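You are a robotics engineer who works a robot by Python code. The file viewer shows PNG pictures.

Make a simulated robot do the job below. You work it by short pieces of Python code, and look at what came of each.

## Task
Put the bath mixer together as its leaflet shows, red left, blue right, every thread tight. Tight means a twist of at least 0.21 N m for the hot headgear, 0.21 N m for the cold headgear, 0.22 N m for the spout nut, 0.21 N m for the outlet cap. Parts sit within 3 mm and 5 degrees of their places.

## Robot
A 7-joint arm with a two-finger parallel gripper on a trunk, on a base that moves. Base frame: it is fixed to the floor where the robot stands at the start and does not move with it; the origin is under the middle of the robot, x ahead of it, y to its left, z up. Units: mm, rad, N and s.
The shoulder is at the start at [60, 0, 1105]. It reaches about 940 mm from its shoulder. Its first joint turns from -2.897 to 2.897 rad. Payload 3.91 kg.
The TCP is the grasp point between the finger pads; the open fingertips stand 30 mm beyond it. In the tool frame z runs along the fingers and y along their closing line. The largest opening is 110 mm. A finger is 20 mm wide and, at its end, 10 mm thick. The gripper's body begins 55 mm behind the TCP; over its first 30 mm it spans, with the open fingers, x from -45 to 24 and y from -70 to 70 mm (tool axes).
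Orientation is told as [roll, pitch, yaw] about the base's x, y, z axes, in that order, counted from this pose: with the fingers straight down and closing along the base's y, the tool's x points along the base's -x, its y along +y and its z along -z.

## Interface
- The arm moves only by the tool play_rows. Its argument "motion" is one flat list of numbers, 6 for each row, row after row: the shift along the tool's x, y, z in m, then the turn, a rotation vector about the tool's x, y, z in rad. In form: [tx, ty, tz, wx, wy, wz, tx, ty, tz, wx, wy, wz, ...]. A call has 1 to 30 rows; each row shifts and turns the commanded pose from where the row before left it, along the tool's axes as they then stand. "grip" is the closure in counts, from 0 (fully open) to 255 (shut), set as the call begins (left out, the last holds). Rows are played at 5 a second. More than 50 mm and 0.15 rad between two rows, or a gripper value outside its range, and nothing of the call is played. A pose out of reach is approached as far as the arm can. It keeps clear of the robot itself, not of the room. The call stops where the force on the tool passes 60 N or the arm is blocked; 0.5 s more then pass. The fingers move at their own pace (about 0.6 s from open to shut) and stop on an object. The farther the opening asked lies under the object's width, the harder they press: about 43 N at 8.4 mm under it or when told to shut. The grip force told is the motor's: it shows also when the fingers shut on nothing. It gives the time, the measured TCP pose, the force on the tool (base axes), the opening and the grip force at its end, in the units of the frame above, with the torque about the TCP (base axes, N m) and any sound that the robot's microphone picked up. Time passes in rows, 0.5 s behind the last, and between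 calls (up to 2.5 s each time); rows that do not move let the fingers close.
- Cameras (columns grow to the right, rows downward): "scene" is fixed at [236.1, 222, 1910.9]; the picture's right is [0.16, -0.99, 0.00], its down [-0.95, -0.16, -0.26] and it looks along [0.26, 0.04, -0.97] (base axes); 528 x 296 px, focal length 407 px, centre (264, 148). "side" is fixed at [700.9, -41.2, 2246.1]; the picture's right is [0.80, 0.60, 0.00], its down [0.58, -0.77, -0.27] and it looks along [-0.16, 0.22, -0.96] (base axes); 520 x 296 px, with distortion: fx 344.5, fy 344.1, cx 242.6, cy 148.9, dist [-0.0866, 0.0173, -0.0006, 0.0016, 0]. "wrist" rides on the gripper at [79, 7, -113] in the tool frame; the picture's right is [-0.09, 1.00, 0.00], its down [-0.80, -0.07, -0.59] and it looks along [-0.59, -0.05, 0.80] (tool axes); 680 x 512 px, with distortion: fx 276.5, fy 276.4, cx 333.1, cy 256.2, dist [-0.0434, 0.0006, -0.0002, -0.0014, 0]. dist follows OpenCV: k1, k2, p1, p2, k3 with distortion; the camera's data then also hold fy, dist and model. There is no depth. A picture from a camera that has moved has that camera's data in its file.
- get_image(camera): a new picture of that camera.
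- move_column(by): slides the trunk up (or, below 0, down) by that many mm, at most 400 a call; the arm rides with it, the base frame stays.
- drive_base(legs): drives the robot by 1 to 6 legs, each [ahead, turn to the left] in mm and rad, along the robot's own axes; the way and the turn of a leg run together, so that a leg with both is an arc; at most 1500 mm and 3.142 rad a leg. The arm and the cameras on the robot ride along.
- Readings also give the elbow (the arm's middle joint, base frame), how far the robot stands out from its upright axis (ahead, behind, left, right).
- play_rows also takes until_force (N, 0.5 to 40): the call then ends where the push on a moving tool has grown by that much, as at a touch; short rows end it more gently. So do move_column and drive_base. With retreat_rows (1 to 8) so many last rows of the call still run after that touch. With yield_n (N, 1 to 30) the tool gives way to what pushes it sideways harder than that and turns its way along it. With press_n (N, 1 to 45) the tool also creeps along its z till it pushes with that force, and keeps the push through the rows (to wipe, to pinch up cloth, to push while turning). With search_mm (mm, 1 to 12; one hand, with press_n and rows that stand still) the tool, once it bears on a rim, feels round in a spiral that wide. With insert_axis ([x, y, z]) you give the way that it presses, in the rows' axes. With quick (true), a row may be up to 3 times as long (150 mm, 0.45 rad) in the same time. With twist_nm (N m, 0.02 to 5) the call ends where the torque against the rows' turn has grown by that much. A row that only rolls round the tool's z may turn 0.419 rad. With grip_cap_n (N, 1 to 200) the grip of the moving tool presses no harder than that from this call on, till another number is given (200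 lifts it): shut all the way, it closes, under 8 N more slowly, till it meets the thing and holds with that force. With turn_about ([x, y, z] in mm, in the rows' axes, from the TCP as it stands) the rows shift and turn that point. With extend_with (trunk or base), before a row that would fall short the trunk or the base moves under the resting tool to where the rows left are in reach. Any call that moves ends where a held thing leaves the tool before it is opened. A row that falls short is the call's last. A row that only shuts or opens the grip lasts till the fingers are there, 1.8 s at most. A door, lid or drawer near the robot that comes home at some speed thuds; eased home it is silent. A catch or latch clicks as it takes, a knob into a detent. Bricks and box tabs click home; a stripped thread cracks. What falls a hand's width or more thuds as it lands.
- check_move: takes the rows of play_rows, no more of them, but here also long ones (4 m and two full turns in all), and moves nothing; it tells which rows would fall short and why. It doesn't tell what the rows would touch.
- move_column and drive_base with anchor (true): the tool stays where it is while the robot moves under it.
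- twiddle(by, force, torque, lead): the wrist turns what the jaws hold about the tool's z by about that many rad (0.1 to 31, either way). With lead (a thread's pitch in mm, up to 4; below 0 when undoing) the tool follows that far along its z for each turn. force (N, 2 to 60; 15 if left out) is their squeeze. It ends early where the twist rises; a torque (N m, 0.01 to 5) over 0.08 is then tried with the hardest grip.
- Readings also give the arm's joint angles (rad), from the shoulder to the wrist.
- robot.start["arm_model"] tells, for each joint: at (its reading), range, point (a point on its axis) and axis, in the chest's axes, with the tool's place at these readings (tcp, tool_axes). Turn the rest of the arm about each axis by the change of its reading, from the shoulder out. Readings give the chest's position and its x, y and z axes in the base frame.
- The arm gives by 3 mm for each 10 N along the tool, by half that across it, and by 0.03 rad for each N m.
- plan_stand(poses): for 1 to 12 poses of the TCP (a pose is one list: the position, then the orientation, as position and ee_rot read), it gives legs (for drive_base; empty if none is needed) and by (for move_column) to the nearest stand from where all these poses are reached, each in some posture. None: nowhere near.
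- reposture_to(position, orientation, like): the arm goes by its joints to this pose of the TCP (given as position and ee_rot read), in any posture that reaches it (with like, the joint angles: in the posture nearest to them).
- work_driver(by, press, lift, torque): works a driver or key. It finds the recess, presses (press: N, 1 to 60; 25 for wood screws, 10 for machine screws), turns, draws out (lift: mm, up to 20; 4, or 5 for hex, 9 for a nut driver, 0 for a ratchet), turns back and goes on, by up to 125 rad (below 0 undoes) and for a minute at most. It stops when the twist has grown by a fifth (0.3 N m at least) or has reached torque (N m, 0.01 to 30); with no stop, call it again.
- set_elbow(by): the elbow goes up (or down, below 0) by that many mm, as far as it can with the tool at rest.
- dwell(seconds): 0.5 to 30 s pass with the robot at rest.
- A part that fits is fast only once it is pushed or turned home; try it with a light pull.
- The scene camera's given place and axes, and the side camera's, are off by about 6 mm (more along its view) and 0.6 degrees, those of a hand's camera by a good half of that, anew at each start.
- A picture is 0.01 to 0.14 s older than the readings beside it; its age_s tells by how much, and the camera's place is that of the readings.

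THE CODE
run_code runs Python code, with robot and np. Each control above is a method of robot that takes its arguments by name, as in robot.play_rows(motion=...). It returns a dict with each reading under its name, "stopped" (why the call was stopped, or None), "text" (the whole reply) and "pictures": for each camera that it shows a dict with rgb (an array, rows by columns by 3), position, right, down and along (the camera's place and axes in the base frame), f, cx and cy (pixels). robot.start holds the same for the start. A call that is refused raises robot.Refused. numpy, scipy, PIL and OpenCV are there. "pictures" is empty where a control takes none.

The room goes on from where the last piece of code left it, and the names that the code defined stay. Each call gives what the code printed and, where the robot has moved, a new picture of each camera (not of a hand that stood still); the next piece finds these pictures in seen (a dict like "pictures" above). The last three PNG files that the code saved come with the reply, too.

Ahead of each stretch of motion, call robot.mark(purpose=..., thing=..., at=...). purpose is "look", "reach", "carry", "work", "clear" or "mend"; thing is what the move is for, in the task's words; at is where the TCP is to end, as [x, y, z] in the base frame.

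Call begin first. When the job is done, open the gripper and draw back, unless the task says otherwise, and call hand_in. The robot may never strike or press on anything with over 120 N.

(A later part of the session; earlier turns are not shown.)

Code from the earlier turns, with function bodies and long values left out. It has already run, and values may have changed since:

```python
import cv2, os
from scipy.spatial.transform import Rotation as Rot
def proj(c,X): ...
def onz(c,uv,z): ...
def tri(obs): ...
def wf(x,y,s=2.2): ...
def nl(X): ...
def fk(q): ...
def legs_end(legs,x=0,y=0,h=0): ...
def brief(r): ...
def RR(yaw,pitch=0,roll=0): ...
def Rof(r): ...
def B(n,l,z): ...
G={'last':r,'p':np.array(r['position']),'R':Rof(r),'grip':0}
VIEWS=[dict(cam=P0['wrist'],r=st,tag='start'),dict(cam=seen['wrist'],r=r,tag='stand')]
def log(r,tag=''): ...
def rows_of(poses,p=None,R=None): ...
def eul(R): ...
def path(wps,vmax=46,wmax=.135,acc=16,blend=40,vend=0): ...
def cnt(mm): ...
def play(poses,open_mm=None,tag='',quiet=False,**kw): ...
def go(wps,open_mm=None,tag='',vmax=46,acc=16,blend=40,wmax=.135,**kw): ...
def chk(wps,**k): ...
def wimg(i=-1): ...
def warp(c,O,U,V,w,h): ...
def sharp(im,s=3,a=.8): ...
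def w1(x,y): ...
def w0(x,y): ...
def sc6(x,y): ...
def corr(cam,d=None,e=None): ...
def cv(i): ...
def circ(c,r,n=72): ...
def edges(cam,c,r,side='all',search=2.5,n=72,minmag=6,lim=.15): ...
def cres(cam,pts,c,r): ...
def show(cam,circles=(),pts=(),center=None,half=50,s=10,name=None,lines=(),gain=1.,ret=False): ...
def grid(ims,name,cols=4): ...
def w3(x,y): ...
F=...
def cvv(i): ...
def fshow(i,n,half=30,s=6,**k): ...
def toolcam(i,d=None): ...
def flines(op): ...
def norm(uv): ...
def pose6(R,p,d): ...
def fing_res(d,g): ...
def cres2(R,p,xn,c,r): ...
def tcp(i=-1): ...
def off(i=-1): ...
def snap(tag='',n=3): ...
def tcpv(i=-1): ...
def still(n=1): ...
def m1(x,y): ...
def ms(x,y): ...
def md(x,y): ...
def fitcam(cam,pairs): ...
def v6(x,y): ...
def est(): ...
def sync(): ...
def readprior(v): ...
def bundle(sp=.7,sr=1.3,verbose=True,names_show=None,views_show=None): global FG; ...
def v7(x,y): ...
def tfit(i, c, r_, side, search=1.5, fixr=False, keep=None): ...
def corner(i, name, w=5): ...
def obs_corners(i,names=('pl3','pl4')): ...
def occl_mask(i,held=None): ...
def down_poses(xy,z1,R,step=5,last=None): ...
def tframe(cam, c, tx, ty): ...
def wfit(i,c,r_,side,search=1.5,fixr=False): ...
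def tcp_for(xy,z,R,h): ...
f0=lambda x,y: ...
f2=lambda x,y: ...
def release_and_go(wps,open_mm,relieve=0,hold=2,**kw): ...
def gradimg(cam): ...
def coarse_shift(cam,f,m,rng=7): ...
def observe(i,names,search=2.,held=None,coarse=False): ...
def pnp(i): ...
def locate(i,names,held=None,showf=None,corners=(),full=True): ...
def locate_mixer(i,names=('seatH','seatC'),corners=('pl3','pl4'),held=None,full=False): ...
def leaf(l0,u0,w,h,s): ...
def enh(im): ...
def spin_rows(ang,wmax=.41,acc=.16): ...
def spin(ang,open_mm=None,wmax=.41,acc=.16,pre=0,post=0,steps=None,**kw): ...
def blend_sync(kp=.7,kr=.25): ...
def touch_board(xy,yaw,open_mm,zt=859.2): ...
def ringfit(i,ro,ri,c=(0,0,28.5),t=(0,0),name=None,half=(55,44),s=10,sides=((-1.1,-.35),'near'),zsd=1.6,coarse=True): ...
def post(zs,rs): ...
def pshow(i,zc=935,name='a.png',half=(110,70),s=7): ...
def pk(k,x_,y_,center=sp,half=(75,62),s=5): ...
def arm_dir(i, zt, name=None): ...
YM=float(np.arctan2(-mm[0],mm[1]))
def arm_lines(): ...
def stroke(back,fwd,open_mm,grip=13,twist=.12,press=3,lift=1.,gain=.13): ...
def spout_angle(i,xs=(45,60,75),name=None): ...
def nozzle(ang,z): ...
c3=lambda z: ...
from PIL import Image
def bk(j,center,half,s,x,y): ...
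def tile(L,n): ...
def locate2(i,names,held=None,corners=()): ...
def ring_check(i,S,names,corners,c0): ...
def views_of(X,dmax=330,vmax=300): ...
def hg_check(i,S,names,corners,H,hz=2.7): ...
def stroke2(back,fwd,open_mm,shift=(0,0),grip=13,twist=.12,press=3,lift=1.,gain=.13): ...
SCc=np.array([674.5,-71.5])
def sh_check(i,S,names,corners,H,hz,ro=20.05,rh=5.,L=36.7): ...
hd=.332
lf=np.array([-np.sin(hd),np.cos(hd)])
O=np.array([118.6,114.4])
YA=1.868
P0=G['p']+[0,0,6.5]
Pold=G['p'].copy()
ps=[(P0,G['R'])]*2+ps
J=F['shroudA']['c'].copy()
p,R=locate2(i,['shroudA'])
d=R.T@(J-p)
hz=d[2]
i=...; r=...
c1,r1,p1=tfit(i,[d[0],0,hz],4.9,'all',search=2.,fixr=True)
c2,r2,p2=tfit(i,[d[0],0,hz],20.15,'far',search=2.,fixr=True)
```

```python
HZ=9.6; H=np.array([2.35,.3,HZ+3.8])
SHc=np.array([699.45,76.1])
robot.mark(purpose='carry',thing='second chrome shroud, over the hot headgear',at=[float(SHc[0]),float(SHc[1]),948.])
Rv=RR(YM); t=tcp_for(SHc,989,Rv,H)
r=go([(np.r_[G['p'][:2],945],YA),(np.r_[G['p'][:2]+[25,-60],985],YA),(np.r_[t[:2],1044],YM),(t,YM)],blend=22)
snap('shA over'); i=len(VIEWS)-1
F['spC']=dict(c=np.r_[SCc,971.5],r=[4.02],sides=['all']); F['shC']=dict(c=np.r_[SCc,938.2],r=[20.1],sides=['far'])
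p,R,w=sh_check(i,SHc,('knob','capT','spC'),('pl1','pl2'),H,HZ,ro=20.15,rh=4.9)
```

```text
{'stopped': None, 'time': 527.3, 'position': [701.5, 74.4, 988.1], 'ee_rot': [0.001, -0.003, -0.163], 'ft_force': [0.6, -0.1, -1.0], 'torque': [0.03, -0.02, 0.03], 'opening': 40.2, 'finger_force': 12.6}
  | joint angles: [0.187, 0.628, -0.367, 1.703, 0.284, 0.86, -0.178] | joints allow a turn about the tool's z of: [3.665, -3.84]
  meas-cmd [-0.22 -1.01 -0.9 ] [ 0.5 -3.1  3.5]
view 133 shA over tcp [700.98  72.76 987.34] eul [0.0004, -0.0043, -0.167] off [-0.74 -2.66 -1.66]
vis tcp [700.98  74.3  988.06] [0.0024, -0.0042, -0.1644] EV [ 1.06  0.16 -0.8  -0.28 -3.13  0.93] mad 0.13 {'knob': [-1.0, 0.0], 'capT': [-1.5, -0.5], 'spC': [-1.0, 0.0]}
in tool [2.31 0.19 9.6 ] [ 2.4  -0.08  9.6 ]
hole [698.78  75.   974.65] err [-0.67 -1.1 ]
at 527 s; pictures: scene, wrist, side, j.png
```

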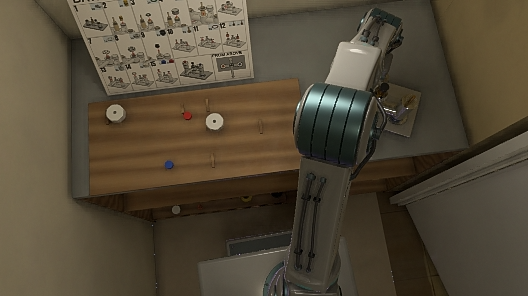

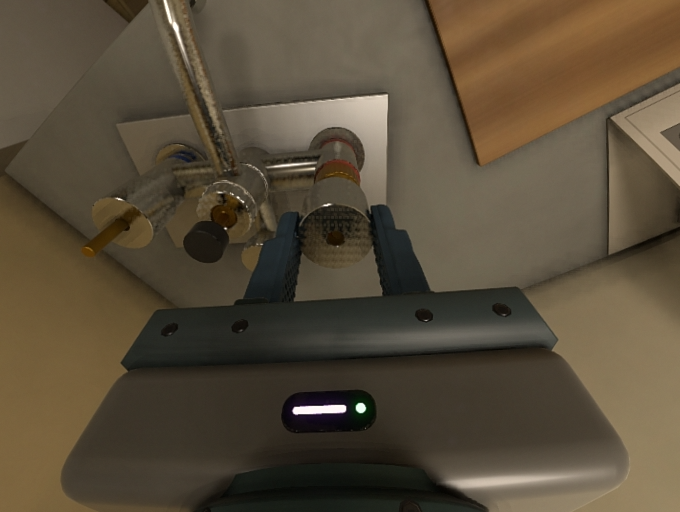

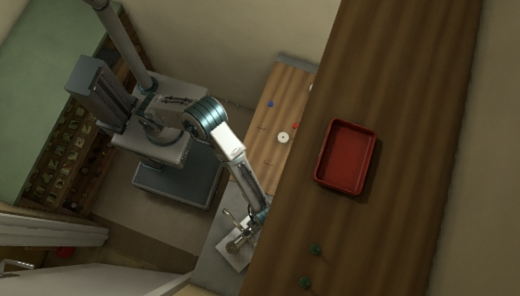

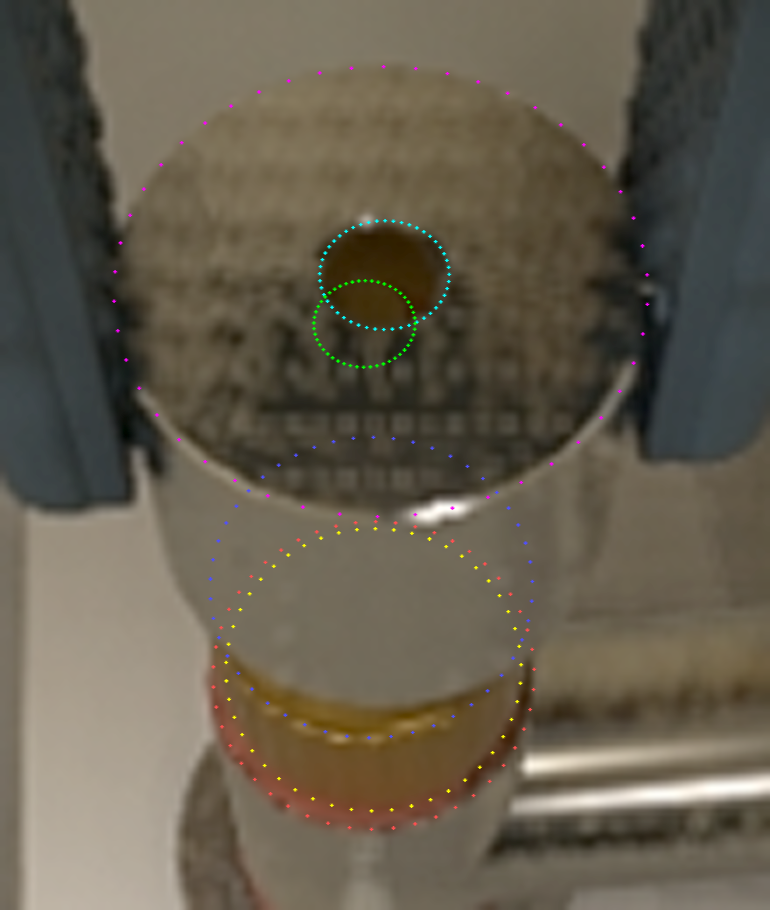

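```python
G['p'][2]=p[2]+.3
P0=G['p']+[.55,1.1,0]
ps=[(P0-[0,0,.5],G['R'])]+[(P0-[0,0,d_],G['R']) for d_ in np.r_[2,4.5,np.arange(8.5,49,4.5)]]
r=play(ps,until_force=4)
G['p'][2]=r['position'][2]-.5
snap('shA down'); i=len(VIEWS)-1
p,R,w=sh_check(i,SHc,('knob','capT','spC'),('pl1','pl2'),H,HZ,ro=20.15,rh=4.9)
print('top',(p+R@[0,0,HZ])[2])
HA=[550,690,850.]; HB_=[579,424,850.]
print(views_of(HA),views_of(HB_))
L=[show(cvv(j),center=HA,half=70,s=3,gain=1.2) for j in (96,124,130,131)]+[show(cvv(j),center=HB_,half=70,s=3,gain=1.2) for j in (90,102,103,114)]
Image.fromarray(tile(L,4)).save('/tmp/k.png')
```

```text
{'stopped': "stopped in row 5: the force on the tool changed by as much as was asked; the commanded pose now lies on the row's line, as far along as the tool got", 'time': 528.9, 'position': [701.3, 77.6, 984.7], 'ee_rot': [0.001, -0.003, -0.163], 'ft_force': [-0.1, 0.3, 0.6], 'torque': [-0.02, 0.02, 0.0], 'opening': 40.2, 'finger_force': 11.9}
  | joint angles: [0.168, 0.639, -0.387, 1.703, 0.305, 0.855, -0.19] | joints allow a turn about the tool's z of: [3.665, -3.84] | stopped in row 5: the force on the tool changed by as much as was asked; the commanded pose now lies on the row's line, as far along as the tool got
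  meas-cmd [-0.97  1.09 40.84] [ 0.5 -3.1  3.5]
view 134 shA down tcp [702.57  76.65 983.83] eul [0.0014, -0.0043, -0.1633] off [ 0.3   0.13 -0.37]
vis tcp [702.04  76.72 984.33] [0.0031, -0.0047, -0.1621] EV [-0.35 -0.17 -0.71  0.31 -2.09 -0.04] mad 0.16 {'knob': [0.5, -0.5], 'capT': [0.0, -0.5], 'spC': [0.5, 0.0]}
in tool [2.3 0.2 9.6] [ 2.65 -0.01  9.6 ]
hole [699.84  77.43 970.92] err [0.39 1.33]
top 974.7259533825465
[21, 96, 97, 98, 124, 125, 126, 130, 131, 132] [21, 22, 52, 90, 91, 92, 96, 97, 98, 102, 103, 104, 113, 114, 115]
at 529 s; pictures: scene, wrist, side, j.png, k.png
```

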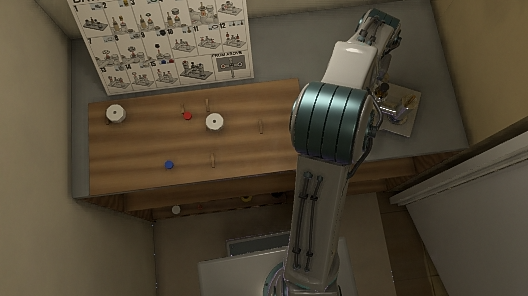

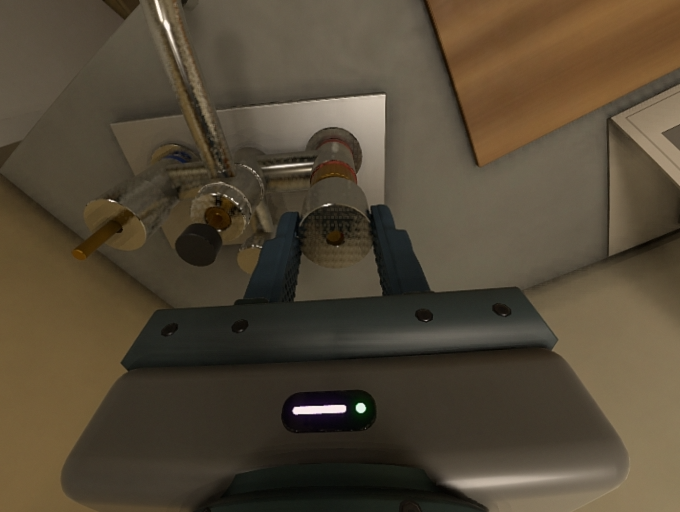

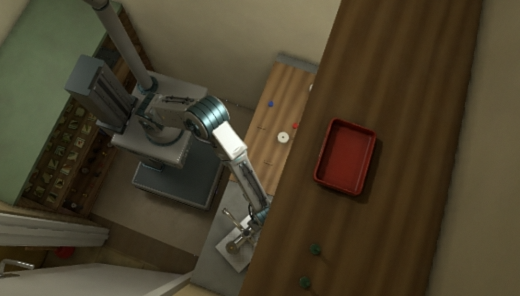

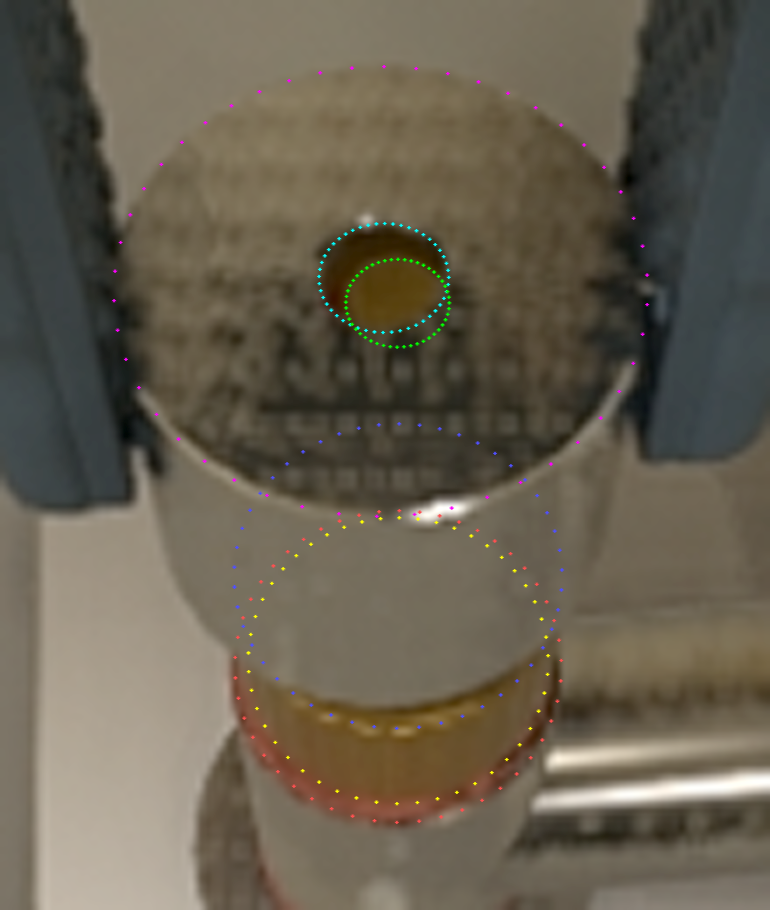

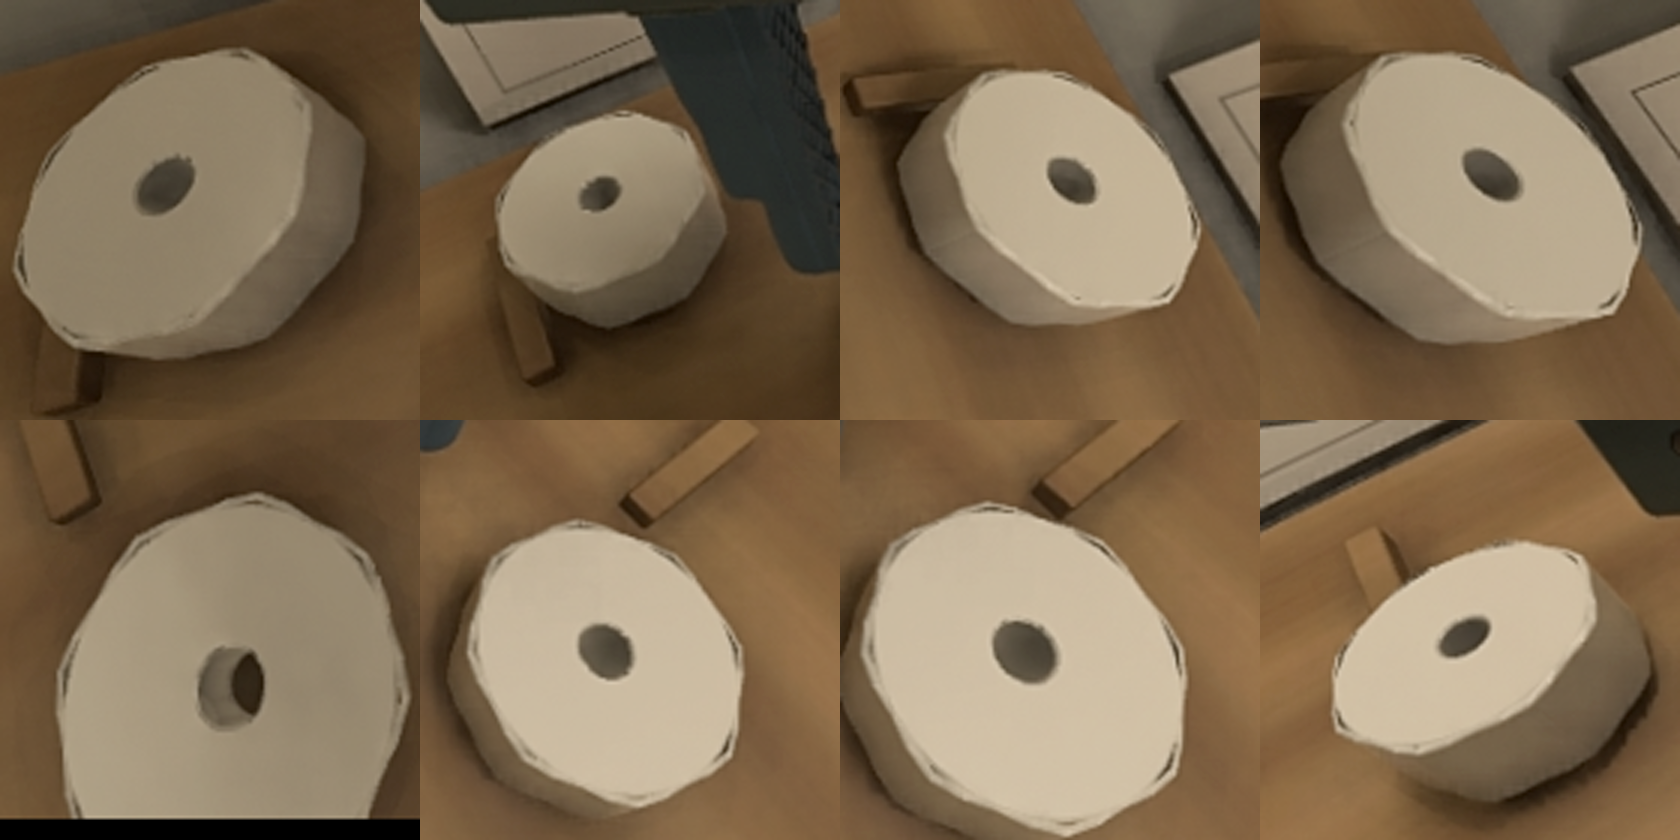

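```python
G['p'][2]=p[2]
P0=G['p']+[-.3,-1.1,0]
ps=[(P0+[0,0,.3],G['R'])]+[(P0-[0,0,d_],G['R']) for d_ in np.r_[1,3,np.arange(6.5,44,4.5)]]
r=play(ps,until_force=4)
G['p'][2]=r['position'][2]-.5
snap('shA down2'); i=len(VIEWS)-1
p,R,w=sh_check(i,SHc,('knob','capT','spC'),('pl1','pl2'),H,HZ,ro=20.15,rh=4.9)
print('top',(p+R@[0,0,HZ])[2])
XA=tri([(cvv(j),bk(j,HA,70,3,*q)) for j,q in {96:(164,186),124:(600-420,193),130:(1071-840,180),131:(1492-1260,175)}.items()]); print(XA)
XB=tri([(cvv(j),bk(j,HB_,70,3,*q)) for j,q in {90:(231,688-420),102:(606-420,652-420),103:(1025-840,652-420),114:(1464-1260,637-420)}.items()]); print(XB)
F['hdA']=dict(c=XA[0],r=[4.8],sides=['all']); F['hdB']=dict(c=XB[0],r=[4.8],sides=['all'])
for j in (96,97,124,125,130,131): observe(j,['hdA'],1.5)
for j in (90,91,96,102,103,113,114): observe(j,['hdB'],1.5)
bundle(verbose=False); print(F['hdA'],F['hdB'])
def rectify(j,c,half=40,s=8):
    g=np.arange(-half,half,1/s); X=np.stack([c[0]-g[:,None]+0*g[None,:],c[1]-g[None,:]+0*g[:,None],c[2]+0*g[:,None]+0*g[None,:]],-1)
    uv=proj(cvv(j),X.reshape(-1,3)).reshape(len(g),len(g),2).astype(np.float32)
    return cv2.remap(cvv(j)['rgb'],uv[...,0],uv[...,1],cv2.INTER_CUBIC)
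Image.fromarray(tile([rectify(j,F['hdA']['c']) for j in (97,131)]+[rectify(j,F['hdB']['c']) for j in (90,103)],2)).save('/tmp/k.png')
```

```text
{'stopped': "stopped in row 12: the force on the tool changed by as much as was asked; the commanded pose now lies on the row's line, as far along as the tool got", 'time': 531.9, 'position': [701.8, 75.9, 948.1], 'ee_rot': [0.001, -0.003, -0.163], 'ft_force': [-1.0, -0.1, 0.6], 'torque': [-0.01, 0.0, -0.01], 'opening': 40.2, 'finger_force': 12.4}
  | joint angles: [0.188, 0.696, -0.361, 1.721, 0.33, 0.78, -0.211] | joints allow a turn about the tool's z of: [3.84, -3.84] | stopped in row 12: the force on the tool changed by as much as was asked; the commanded pose now lies on the row's line, as far along as the tool got
  meas-cmd [-0.17  0.49  6.27] [ 0.5 -3.1  3.5]
view 135 shA down2 tcp [701.79  75.53 946.97] eul [-0.0006, -0.0058, -0.1642] off [-0.18  0.12 -0.63]
vis tcp [701.56  75.74 947.53] [0.0022, -0.0055, -0.1631] EV [-0.26  0.21 -0.61 -0.6  -2.82 -0.75] mad 0.17 {'knob': [0.5, 0.0], 'capT': [-0.5, 0.0], 'spC': [0.0, 0.5]}
in tool [2.34 0.1  9.6 ] [1.99 0.24 9.6 ]
hole [699.37  76.43 934.12] err [-0.08  0.33]
top 937.927281282686
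(array([552.  , 694.54, 855.45]), [array([-0.7, -0.4]), array([0.3, 0. ]), array([0.2, 0. ]), array([-0.6,  0.2])])
(array([570.76, 420.89, 855.32]), [array([ 0.5, -0.7]), array([-0.2,  0.2]), array([-0.2, -0.1]), array([-0.5,  0.1])])
{'c': array([552.37, 694.93, 854.99]), 'r': [np.float64(4.643059176439301)], 'sides': ['all'], 'sd': array([0.22, 0.22, 0.37])} {'c': array([570.84, 420.96, 855.05]), 'r': [np.float64(4.671450283439817)], 'sides': ['all'], 'sd': array([0.15, 0.12, 0.31])}
at 532 s; pictures: scene, wrist, side, j.png, k.png
```

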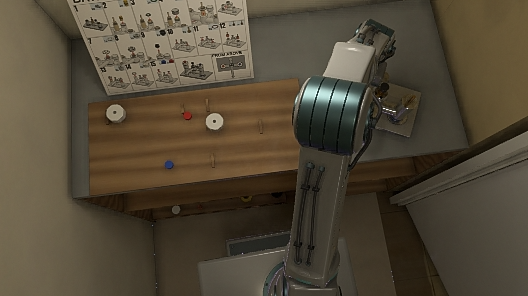

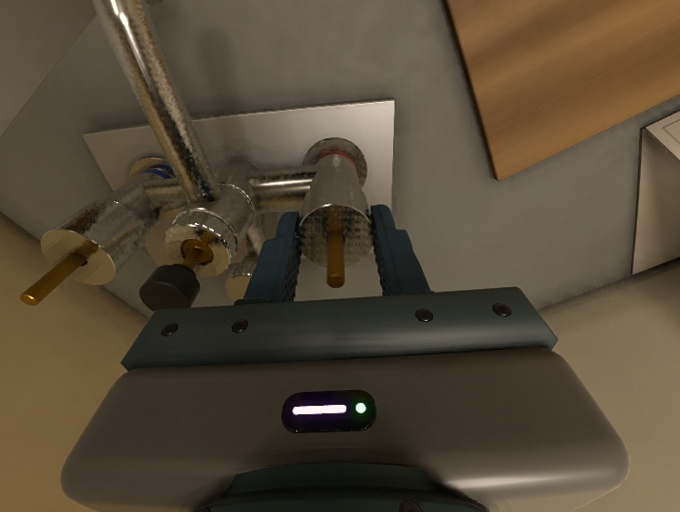

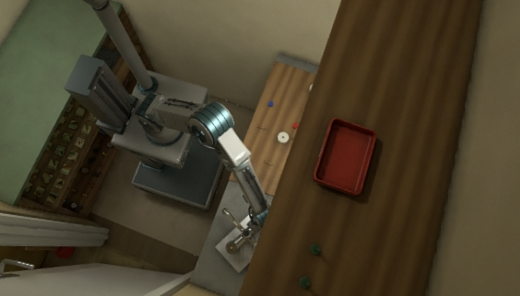

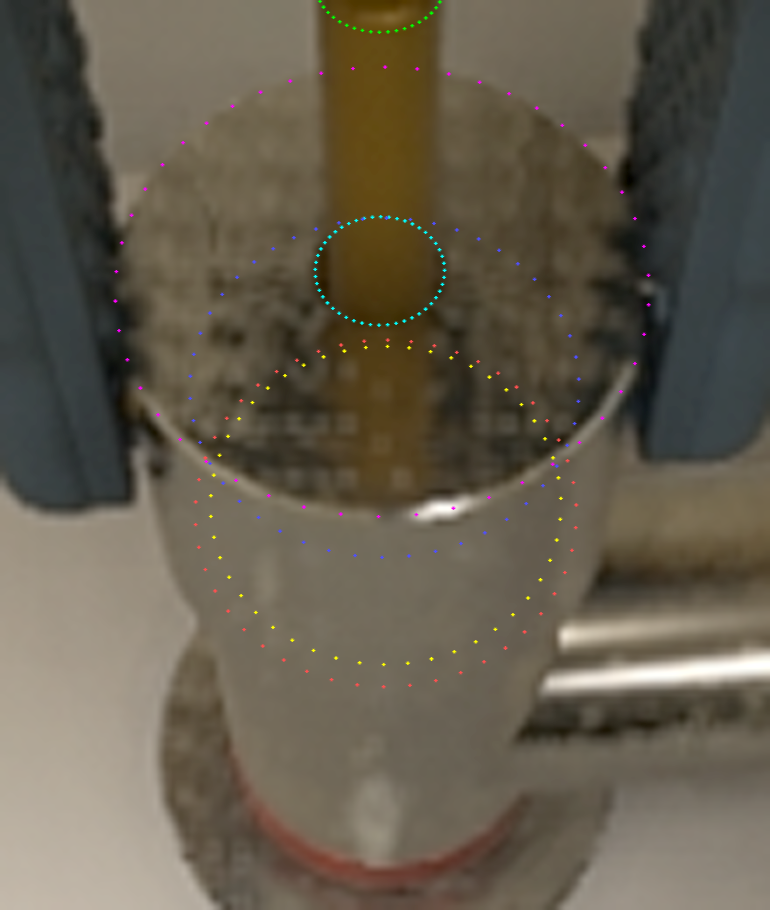

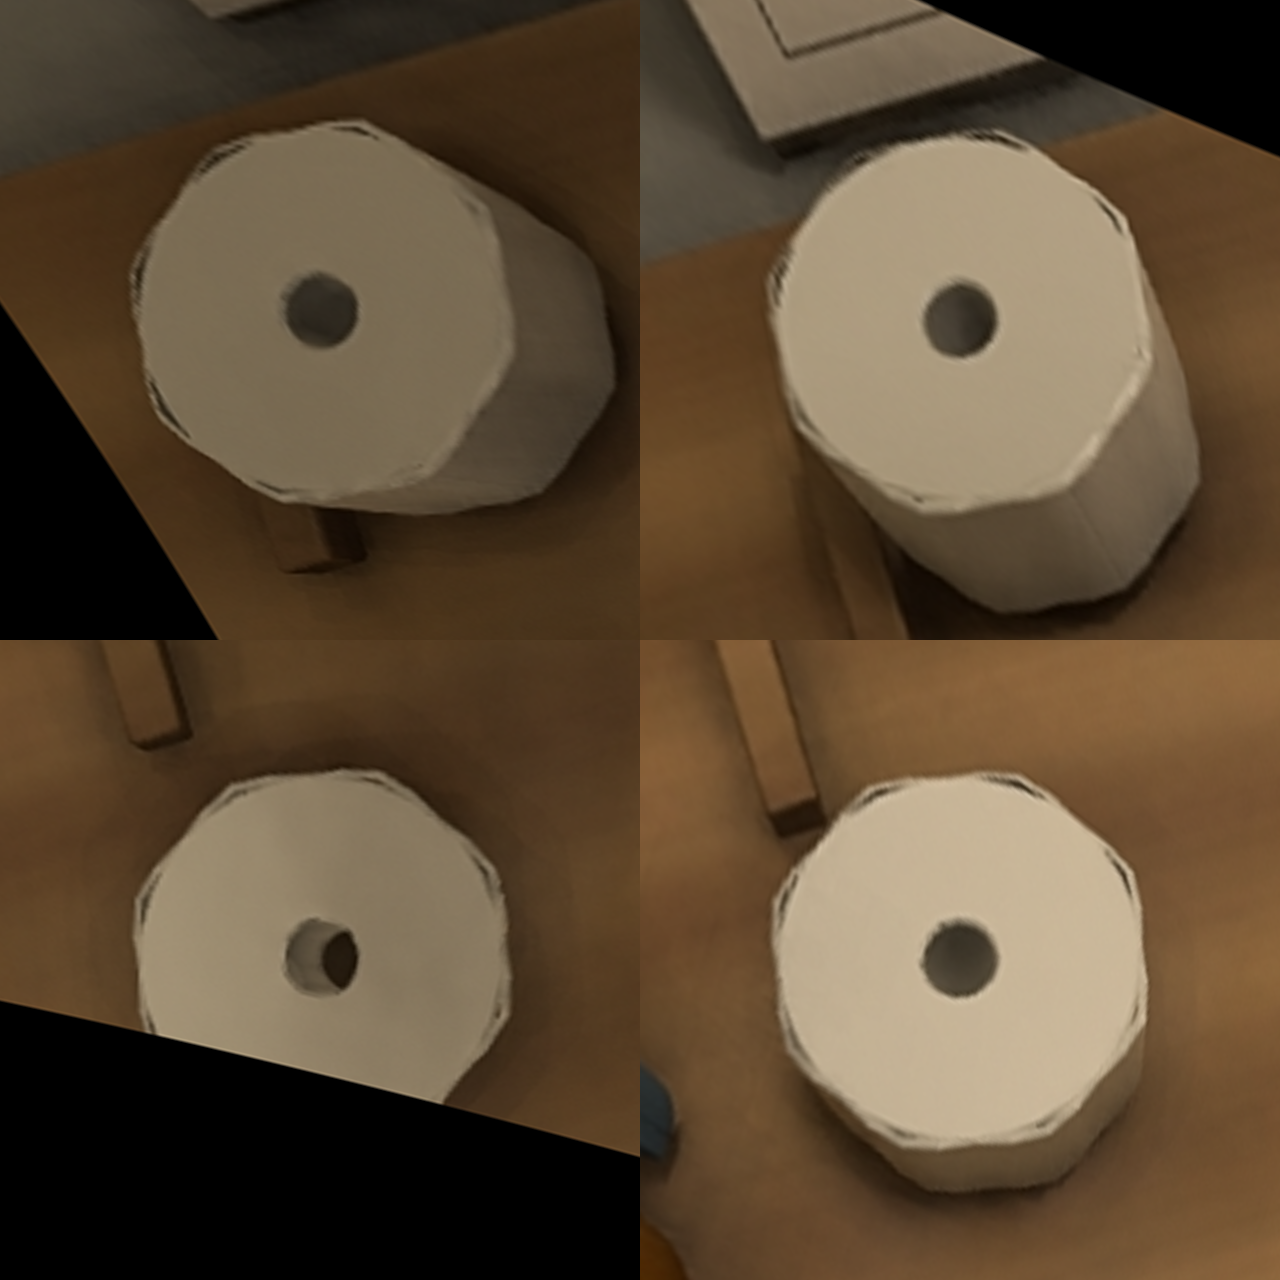

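```python
G['p']=np.r_[p[:2],947.6]
J=F['hdB']['c'].copy(); YB=.13
robot.mark(purpose='reach',thing='first white handle',at=[float(J[0]),float(J[1]),869.])
r=release_and_go([(np.r_[G['p'][:2],1025],YM),(np.r_[J[:2],975],YB),(np.r_[J[:2],893],YB)],62,hold=2,blend=16)
snap('hdB hover'); i=len(VIEWS)-1
p,R=locate(i,['hdB','red','blue'],showf=['hdB'])
fshow(i,'hdB',half=65,s=7,gain=1.1,name='/tmp/j.png');
```

```text
{'stopped': None, 'time': 535.8, 'position': [573.3, 418.2, 895.3], 'ee_rot': [0.002, 0.0, 0.125], 'ft_force': [-0.1, 1.2, 0.2], 'torque': [-0.02, 0.01, -0.01], 'opening': 62.1, 'finger_force': 0.1}
  | joint angles: [-0.443, 0.702, -0.215, 1.89, 0.264, 0.576, 0.264] | joints allow a turn about the tool's z of: [3.491, -4.363]
  meas-cmd [ 2.46 -2.76  2.3 ] [ 2.   0.3 -5. ]
view 136 hdB hover tcp [575.24 418.83 894.98] eul [0.0048, -0.0002, 0.1262] off [ 4.4  -2.14  1.98]
vis tcp [574.44 418.78 893.73] [0.0037, 0.0004, 0.1256] EV [ 0.15 -1.32  0.53 -0.44  1.27  0.2 ] mad 0.36 {'hdB': [-0.5, 1.5], 'red': [1.0, 1.0]}
  hdB [570.84 420.92 855.09] [4.69] +- [0.14 0.12 0.31] in tool [ 3.29  2.43 38.65]
at 536 s; pictures: scene, wrist, side, j.png
```

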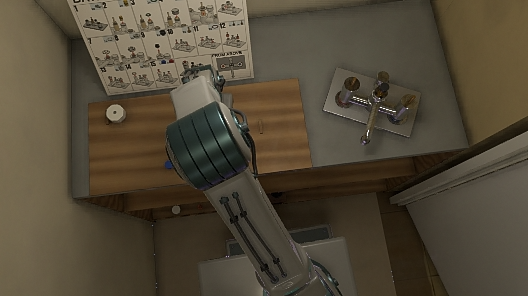

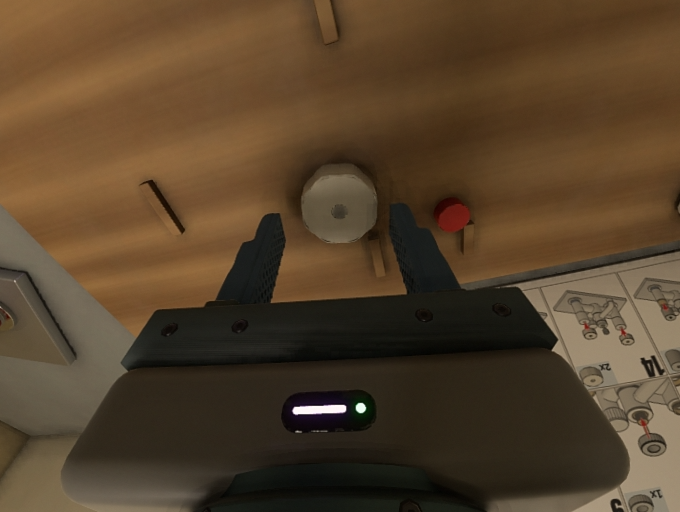

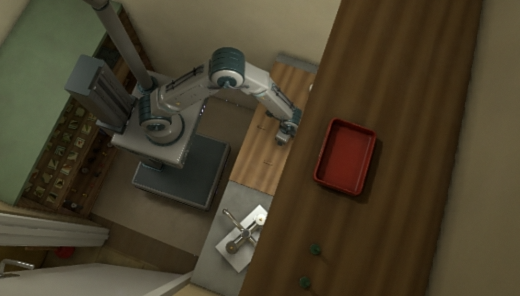

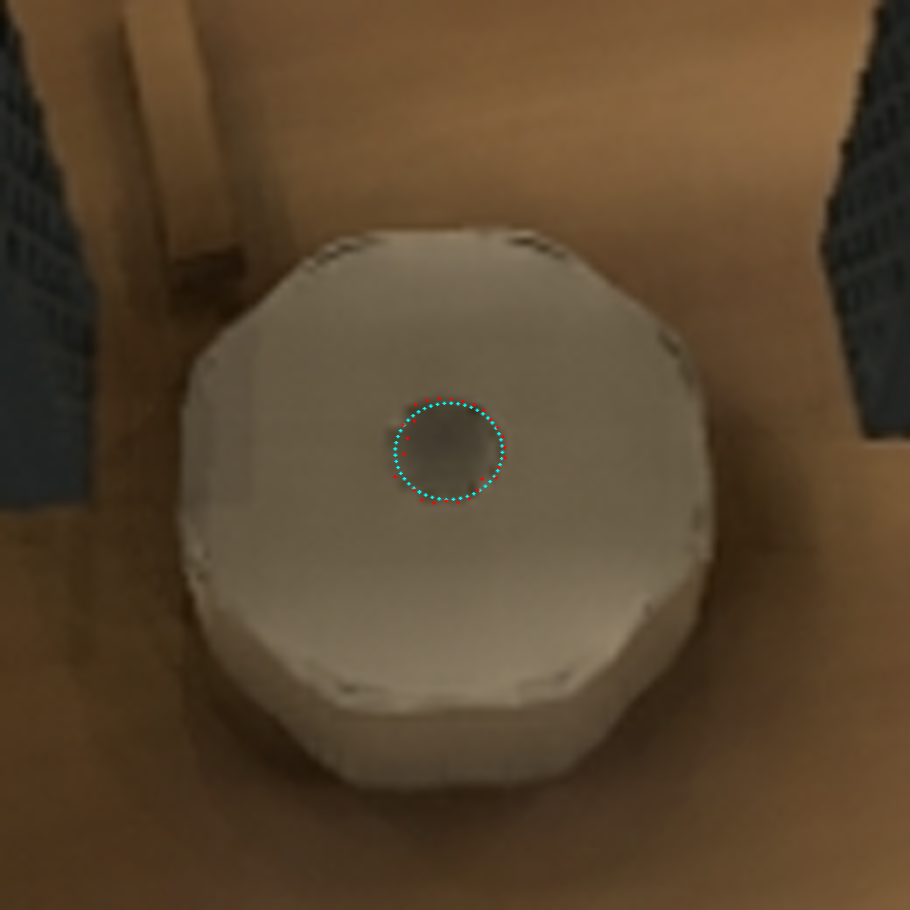

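```python
G['p']=G['p']+.72*(p-G['p'])
J=F['hdB']['c'].copy()
r=go([(np.r_[J[:2],884],YB),(np.r_[J[:2],868],YB)],open_mm=57,blend=5)
snap('hdB grasp'); i=len(VIEWS)-1
p,R=locate2(i,['hdB','red'])
d=R.T@(J-p); hz=d[2]
if np.linalg.norm(d[:2])<2.:
    r=robot.play_rows(motion=[0.]*6,grip=255,grip_cap_n=25); log(r); brief(r)
    snap('hdB shut'); i=len(VIEWS)-1
c1,r1,p1=tfit(i,[d[0],0,hz],4.68,'all',search=2.,fixr=True); print(c1)
show(toolcam(i),[(c1,r1),(c1,23.2),(c1+[0,0,25.8],23.2)],[p1],center=c1,half=70,s=7,gain=1.2,name='/tmp/j.png');
```

```text
{'stopped': None, 'time': 536.9, 'position': [569.0, 421.4, 868.5], 'ee_rot': [0.0, 0.002, 0.125], 'ft_force': [0.3, -0.9, 0.3], 'torque': [-0.03, -0.02, 0.0], 'opening': 59.3, 'finger_force': 0.1}
  | joint angles: [-0.44, 0.752, -0.197, 1.892, 0.276, 0.525, 0.264] | joints allow a turn about the tool's z of: [3.491, -4.363]
  meas-cmd [-1.84  0.48  0.5 ] [-0.3  2.  -5. ]
view 137 hdB grasp tcp [568.36 420.94 868.17] eul [-0.0, 0.0029, 0.1261] off [-2.48  0.02  0.17]
vis tcp [569.65 421.87 868.63] [0.0004, 0.0019, 0.1255] mad 0.32 in tool [-1.09 -1.09 13.54]
{'stopped': None, 'time': 538.2, 'position': [569.6, 420.9, 870.3], 'ee_rot': [0.0, 0.002, 0.125], 'ft_force': [0.4, -0.1, -0.2], 'torque': [-0.02, 0.03, -0.02], 'opening': 45.0, 'finger_force': 25.4}
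  | mean force: [0.03, 0.2, 0.11] | joint angles: [-0.44, 0.75, -0.197, 1.892, 0.276, 0.525, 0.264] | joints allow a turn about the tool's z of: [3.491, -4.363]
view 138 hdB shut tcp [570.28 421.76 869.89] eul [0.0034, 0.0024, 0.1266] off [-0.56  0.84  1.89]
[-0.95  0.26 13.54]
at 538 s; pictures: scene, wrist, side, j.png
```

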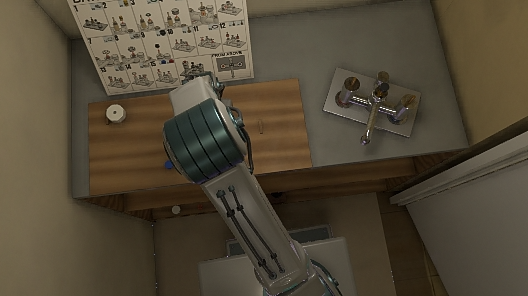

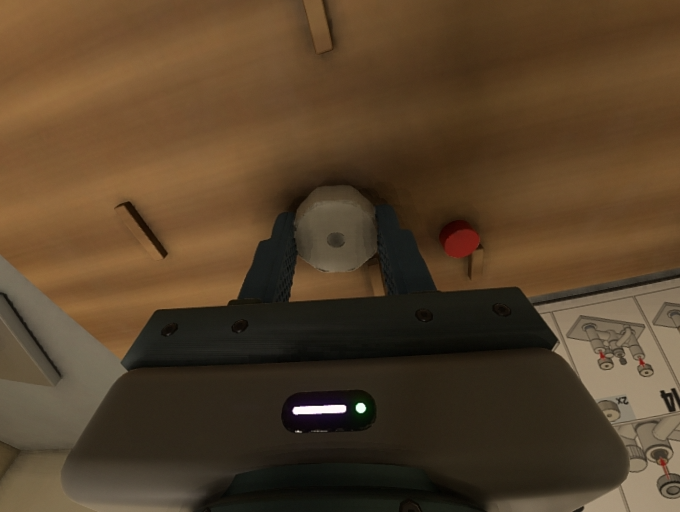

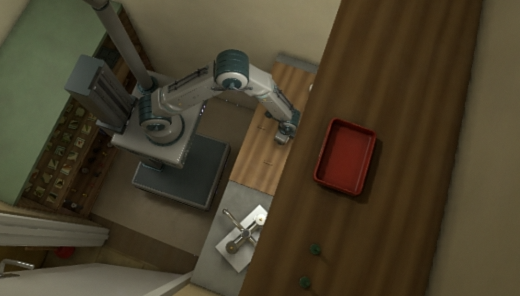

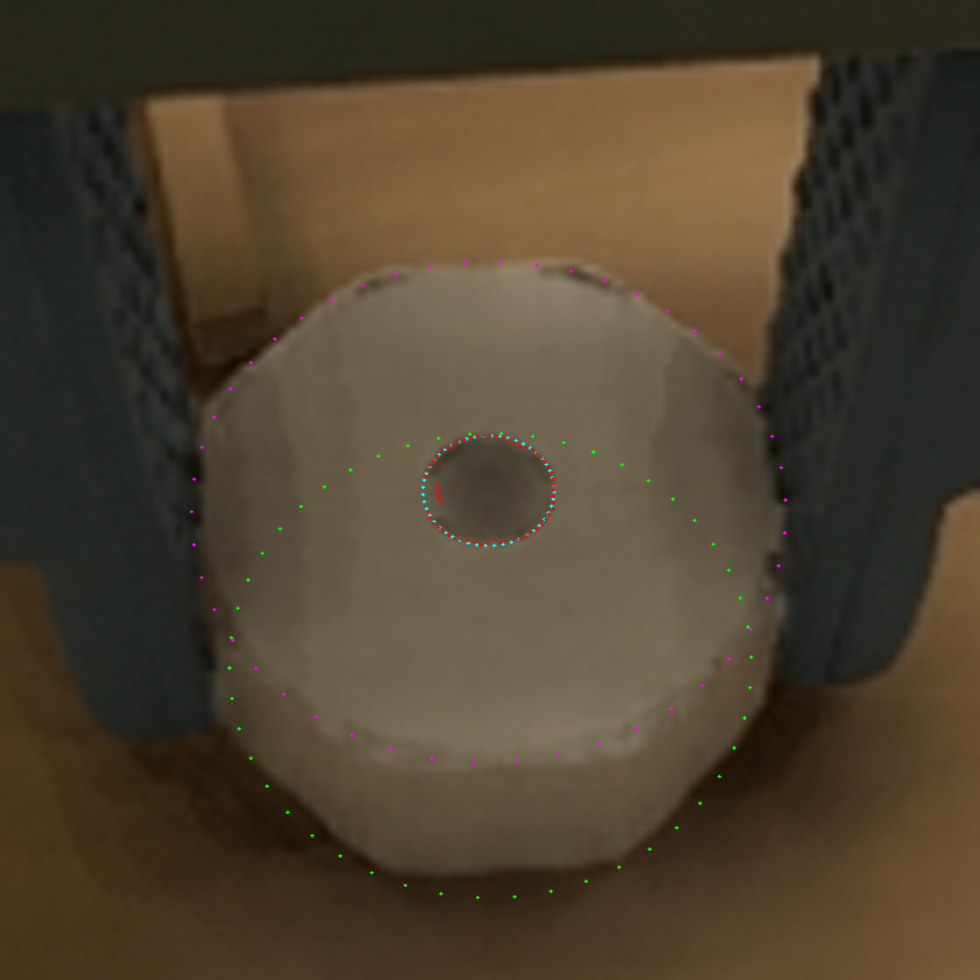

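```python
HZ=13.54; H=np.array([-1.,.26,39.4])
robot.mark(purpose='carry',thing='first white handle, onto the cold spindle',at=[float(SCc[0]),float(SCc[1]),978.])
print(F['spC'])
Rv=RR(YM); t=tcp_for(SCc,1014.5,Rv,H)
r=go([(np.r_[G['p'][:2],985],YB),(np.r_[640,130,1042],YM),(np.r_[t[:2],1042],YM),(t,YM)],blend=20)
snap('hdB over'); i=len(VIEWS)-1
def hd_check(i,S,names,corners,H,hz):
    p,R=locate_mixer(i,names=names,corners=corners,held=(25,hz,hz+22))
    c2,r2,p2=tfit(i,[H[0],H[1],hz],4.68,'all',search=1.5,fixr=True); print('in tool',c2)
    w=p+R@H; print('bottom',w,'err',w[:2]-S,'top z',(p+R@[0,0,hz])[2])
    show(cvv(i),[(p+R@c2,4.68),(np.r_[S,971.5],4),(np.r_[S,938],20.1),(np.r_[S,901.3],20.1)],center=w-[0,0,10],half=(55,70),s=6,gain=1.3,name='/tmp/j.png')
    return p,R,w
p,R,w=hd_check(i,SCc,('knob','spH','capT'),('pl1','pl2'),H,HZ)
```

```text
{'c': array([674.31, -70.91, 971.89]), 'r': [np.float64(3.937305763171204)], 'sides': ['all'], 'sd': array([0.22, 0.63, 0.53])}
{'stopped': None, 'time': 542.0, 'position': [671.4, -71.8, 1012.8], 'ee_rot': [0.006, -0.002, -0.166], 'ft_force': [-0.1, 0.5, -1.0], 'torque': [-0.01, -0.02, -0.01], 'opening': 45.0, 'finger_force': 25.1}
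  | joint angles: [0.419, 0.623, -0.443, 1.649, 0.323, 0.941, -0.478] | joints allow a turn about the tool's z of: [4.014, -3.491]
  meas-cmd [-2.07 -0.21 -1.7 ] [ 5.6 -3.   0.5]
view 139 hdB over tcp [ 671.55  -72.36 1011.91] eul [0.0053, -0.0006, -0.1674] off [-1.92 -0.77 -2.59]
vis tcp [ 671.09  -71.78 1012.27] [0.005, -0.0018, -0.1676] EV [ 0.49 -0.43 -0.64  1.22  0.31 -0.03] mad 0.13 {'knob': [-0.5, 0.5], 'spH': [-0.5, 1.0], 'capT': [-0.5, -2.5]}
in tool [-0.78  0.16 13.54]
bottom [672.22 -71.51 972.87] err [-2.28 -0.01] top z 998.72696093285
at 542 s; pictures: scene, wrist, side, j.png
```

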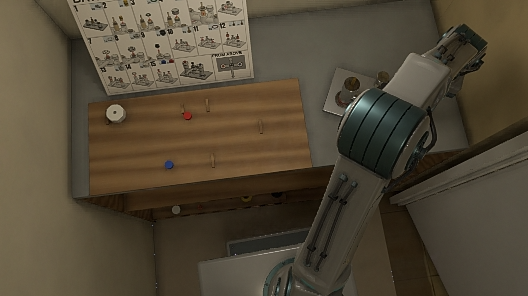

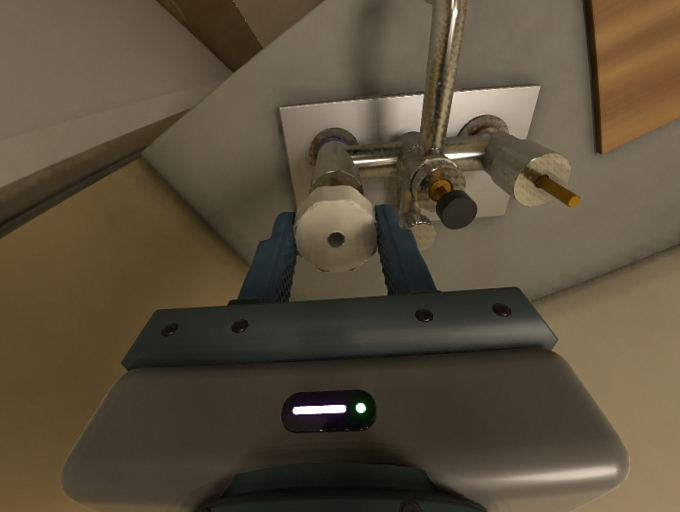

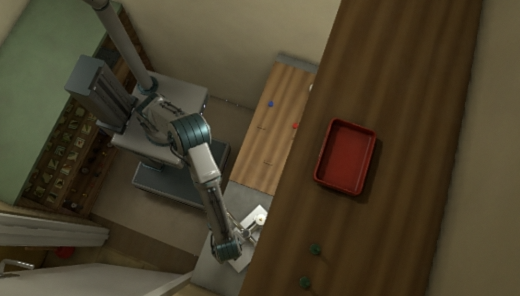

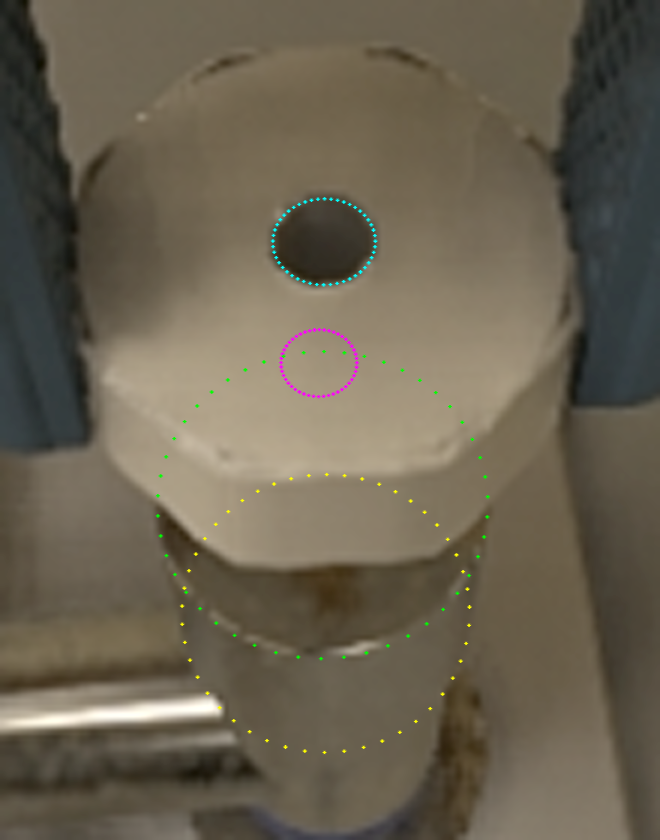

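```python
def centre_and_lower(S,names,H,hz,depth,check,tol=.55,uf=5,gain=.85,dR=(0,0,0)):
    global p,R,w
    for k in range(2):
        if np.linalg.norm(w[:2]-S)<tol: break
        d=np.r_[gain*(S-w[:2]),0]; G['p']=np.r_[p[:2],p[2]]
        Rn=Rot.from_rotvec(dR if k==0 else (0,0,0)).as_matrix()@G['R']
        d[:2]-=((Rn-G['R'])@H)[:2]
        r=play([(G['p']+d*.6,Rn),(G['p']+d,Rn)])
        snap('centred'); p,R,w=check(len(VIEWS)-1,S,names,('pl1','pl2'),H,hz)
    if np.linalg.norm(w[:2]-S)>=tol+.15: print('not lowered'); return
    G['p']=p.copy(); P0=G['p']+np.r_[.5*(S-w[:2]),0]
    r=play([(P0-[0,0,d_],G['R']) for d_ in np.r_[1.5,3.5,np.arange(6.5,depth,4.)]],until_force=uf)
    G['p'][2]=r['position'][2]-.6
    snap('down'); p,R,w=check(len(VIEWS)-1,S,names,('pl1','pl2'),H,hz)
    return r
SCc=np.array([674.45,-71.5]); H=np.array([-.9,.22,39.4])
r=centre_and_lower(SCc,('knob','spH','capT'),H,HZ,44,hd_check,dR=(-.003,.001,0))
```

```text
{'stopped': None, 'time': 542.9, 'position': [673.6, -71.7, 1014.3], 'ee_rot': [0.006, -0.002, -0.168], 'ft_force': [0.1, 0.4, -0.2], 'torque': [-0.01, 0.03, 0.02], 'opening': 45.0, 'finger_force': 25.4}
  | joint angles: [0.417, 0.625, -0.443, 1.642, 0.321, 0.946, -0.475] | joints allow a turn about the tool's z of: [4.014, -3.491]
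  meas-cmd [ 0.58 -0.04  2.03] [ 8.6 -4.  -1.5]
view 140 centred tcp [ 673.28  -70.94 1013.15] eul [0.0052, -0.0037, -0.1676] off [0.26 0.71 0.89]
vis tcp [ 672.66  -71.33 1013.33] [0.0048, -0.0029, -0.1682] EV [-0.42 -0.2  -0.44 -0.71  0.78 -0.1 ] mad 0.11 {'knob': [0.5, 1.0], 'spH': [0.5, 1.5], 'capT': [0.0, 0.5]}
in tool [-0.79  0.18 13.54]
bottom [673.73 -71.1  973.93] err [-0.72  0.4 ] top z 999.7862276577727
{'stopped': None, 'time': 543.7, 'position': [673.8, -71.0, 1012.1], 'ee_rot': [0.006, -0.002, -0.168], 'ft_force': [0.6, -0.3, -0.1], 'torque': [-0.01, 0.0, -0.01], 'opening': 45.0, 'finger_force': 24.9}
  | joint angles: [0.417, 0.628, -0.443, 1.639, 0.323, 0.946, -0.475] | joints allow a turn about the tool's z of: [4.014, -3.491]
  meas-cmd [ 0.53  0.67 -1.23] [ 8.6 -4.  -1.5]
view 141 centred tcp [ 674.23  -70.76 1012.07] eul [0.0043, -0.0025, -0.1679] off [ 0.95  0.92 -1.26]
vis tcp [ 674.14  -71.07 1012.55] [0.0048, -0.002, -0.168] EV [-0.37  0.35 -0.39 -0.52 -0.34 -0.37] mad 0.15 {'knob': [0.0, -0.5], 'spH': [0.0, -0.5], 'capT': [-0.5, -1.0]}
in tool [-0.73  0.25 13.54]
bottom [675.17 -70.83 973.15] err [0.72 0.67] top z 999.0101883356773
not lowered
at 544 s; pictures: scene, wrist, side, j.png
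```

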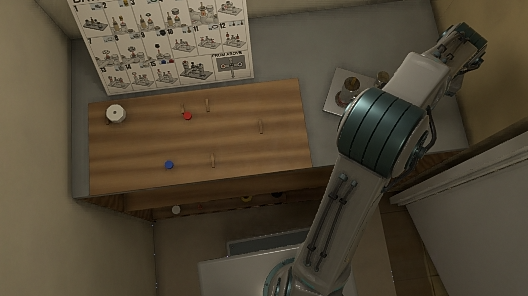

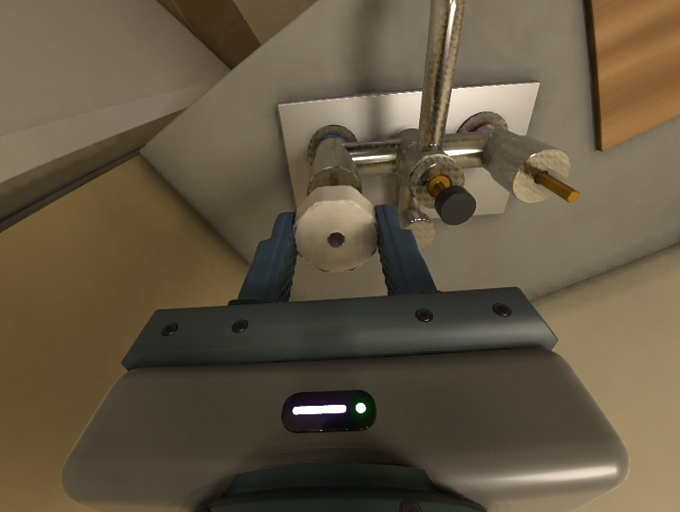

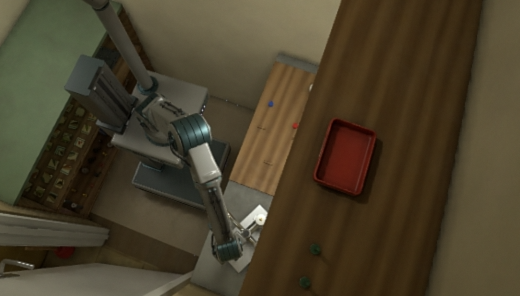

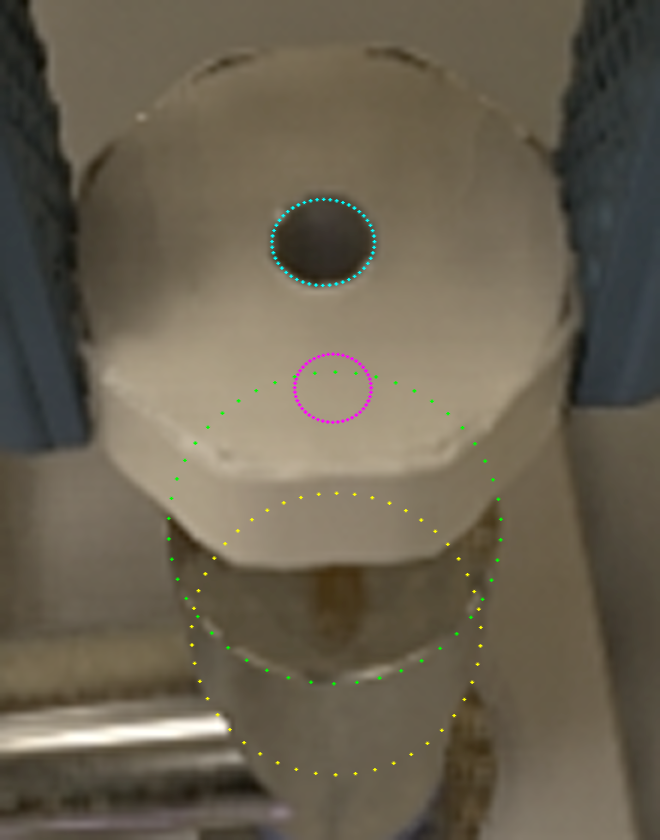

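```python
G['p']=p.copy(); P0=G['p']+[-.5,-.45,0]
r=play([(P0-[0,0,d_],G['R']) for d_ in np.r_[1.,2.5,4.5,np.arange(7.5,44,4.)]],until_force=5)
G['p'][2]=r['position'][2]-.6
snap('hdB down'); p,R,w=hd_check(len(VIEWS)-1,SCc,('knob','spH','capT'),('pl1','pl2'),H,HZ)
```

```text
{'stopped': "stopped in row 13: the force on the tool changed by as much as was asked; the commanded pose now lies on the row's line, as far along as the tool got", 'time': 546.8, 'position': [673.5, -71.6, 978.1], 'ee_rot': [0.006, -0.002, -0.168], 'ft_force': [0.1, -0.2, 1.4], 'torque': [-0.02, 0.02, 0.02], 'opening': 45.0, 'finger_force': 24.9}
  | joint angles: [0.436, 0.677, -0.417, 1.663, 0.346, 0.874, -0.494] | joints allow a turn about the tool's z of: [4.014, -3.491] | stopped in row 13: the force on the tool changed by as much as was asked; the commanded pose now lies on the row's line, as far along as the tool got
  meas-cmd [-0.14 -0.08  9.05] [ 8.6 -4.  -1.5]
view 142 hdB down tcp [673.27 -73.16 978.38] eul [0.0039, -0.0014, -0.169] off [-0.36 -1.65  0.88]
vis tcp [673.57 -71.8  978.  ] [0.0045, -0.002, -0.1681] EV [ 1.24 -0.36  0.28  0.6  -1.1   0.39] mad 0.1 {'knob': [-1.5, 0.5], 'spH': [-1.0, 0.5], 'capT': [-2.0, -1.0]}
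in tool [-1.05  0.26 13.54]
bottom [674.61 -71.58 938.6 ] err [ 0.16 -0.08] top z 964.458171472708
at 547 s; pictures: scene, wrist, side, j.png
```

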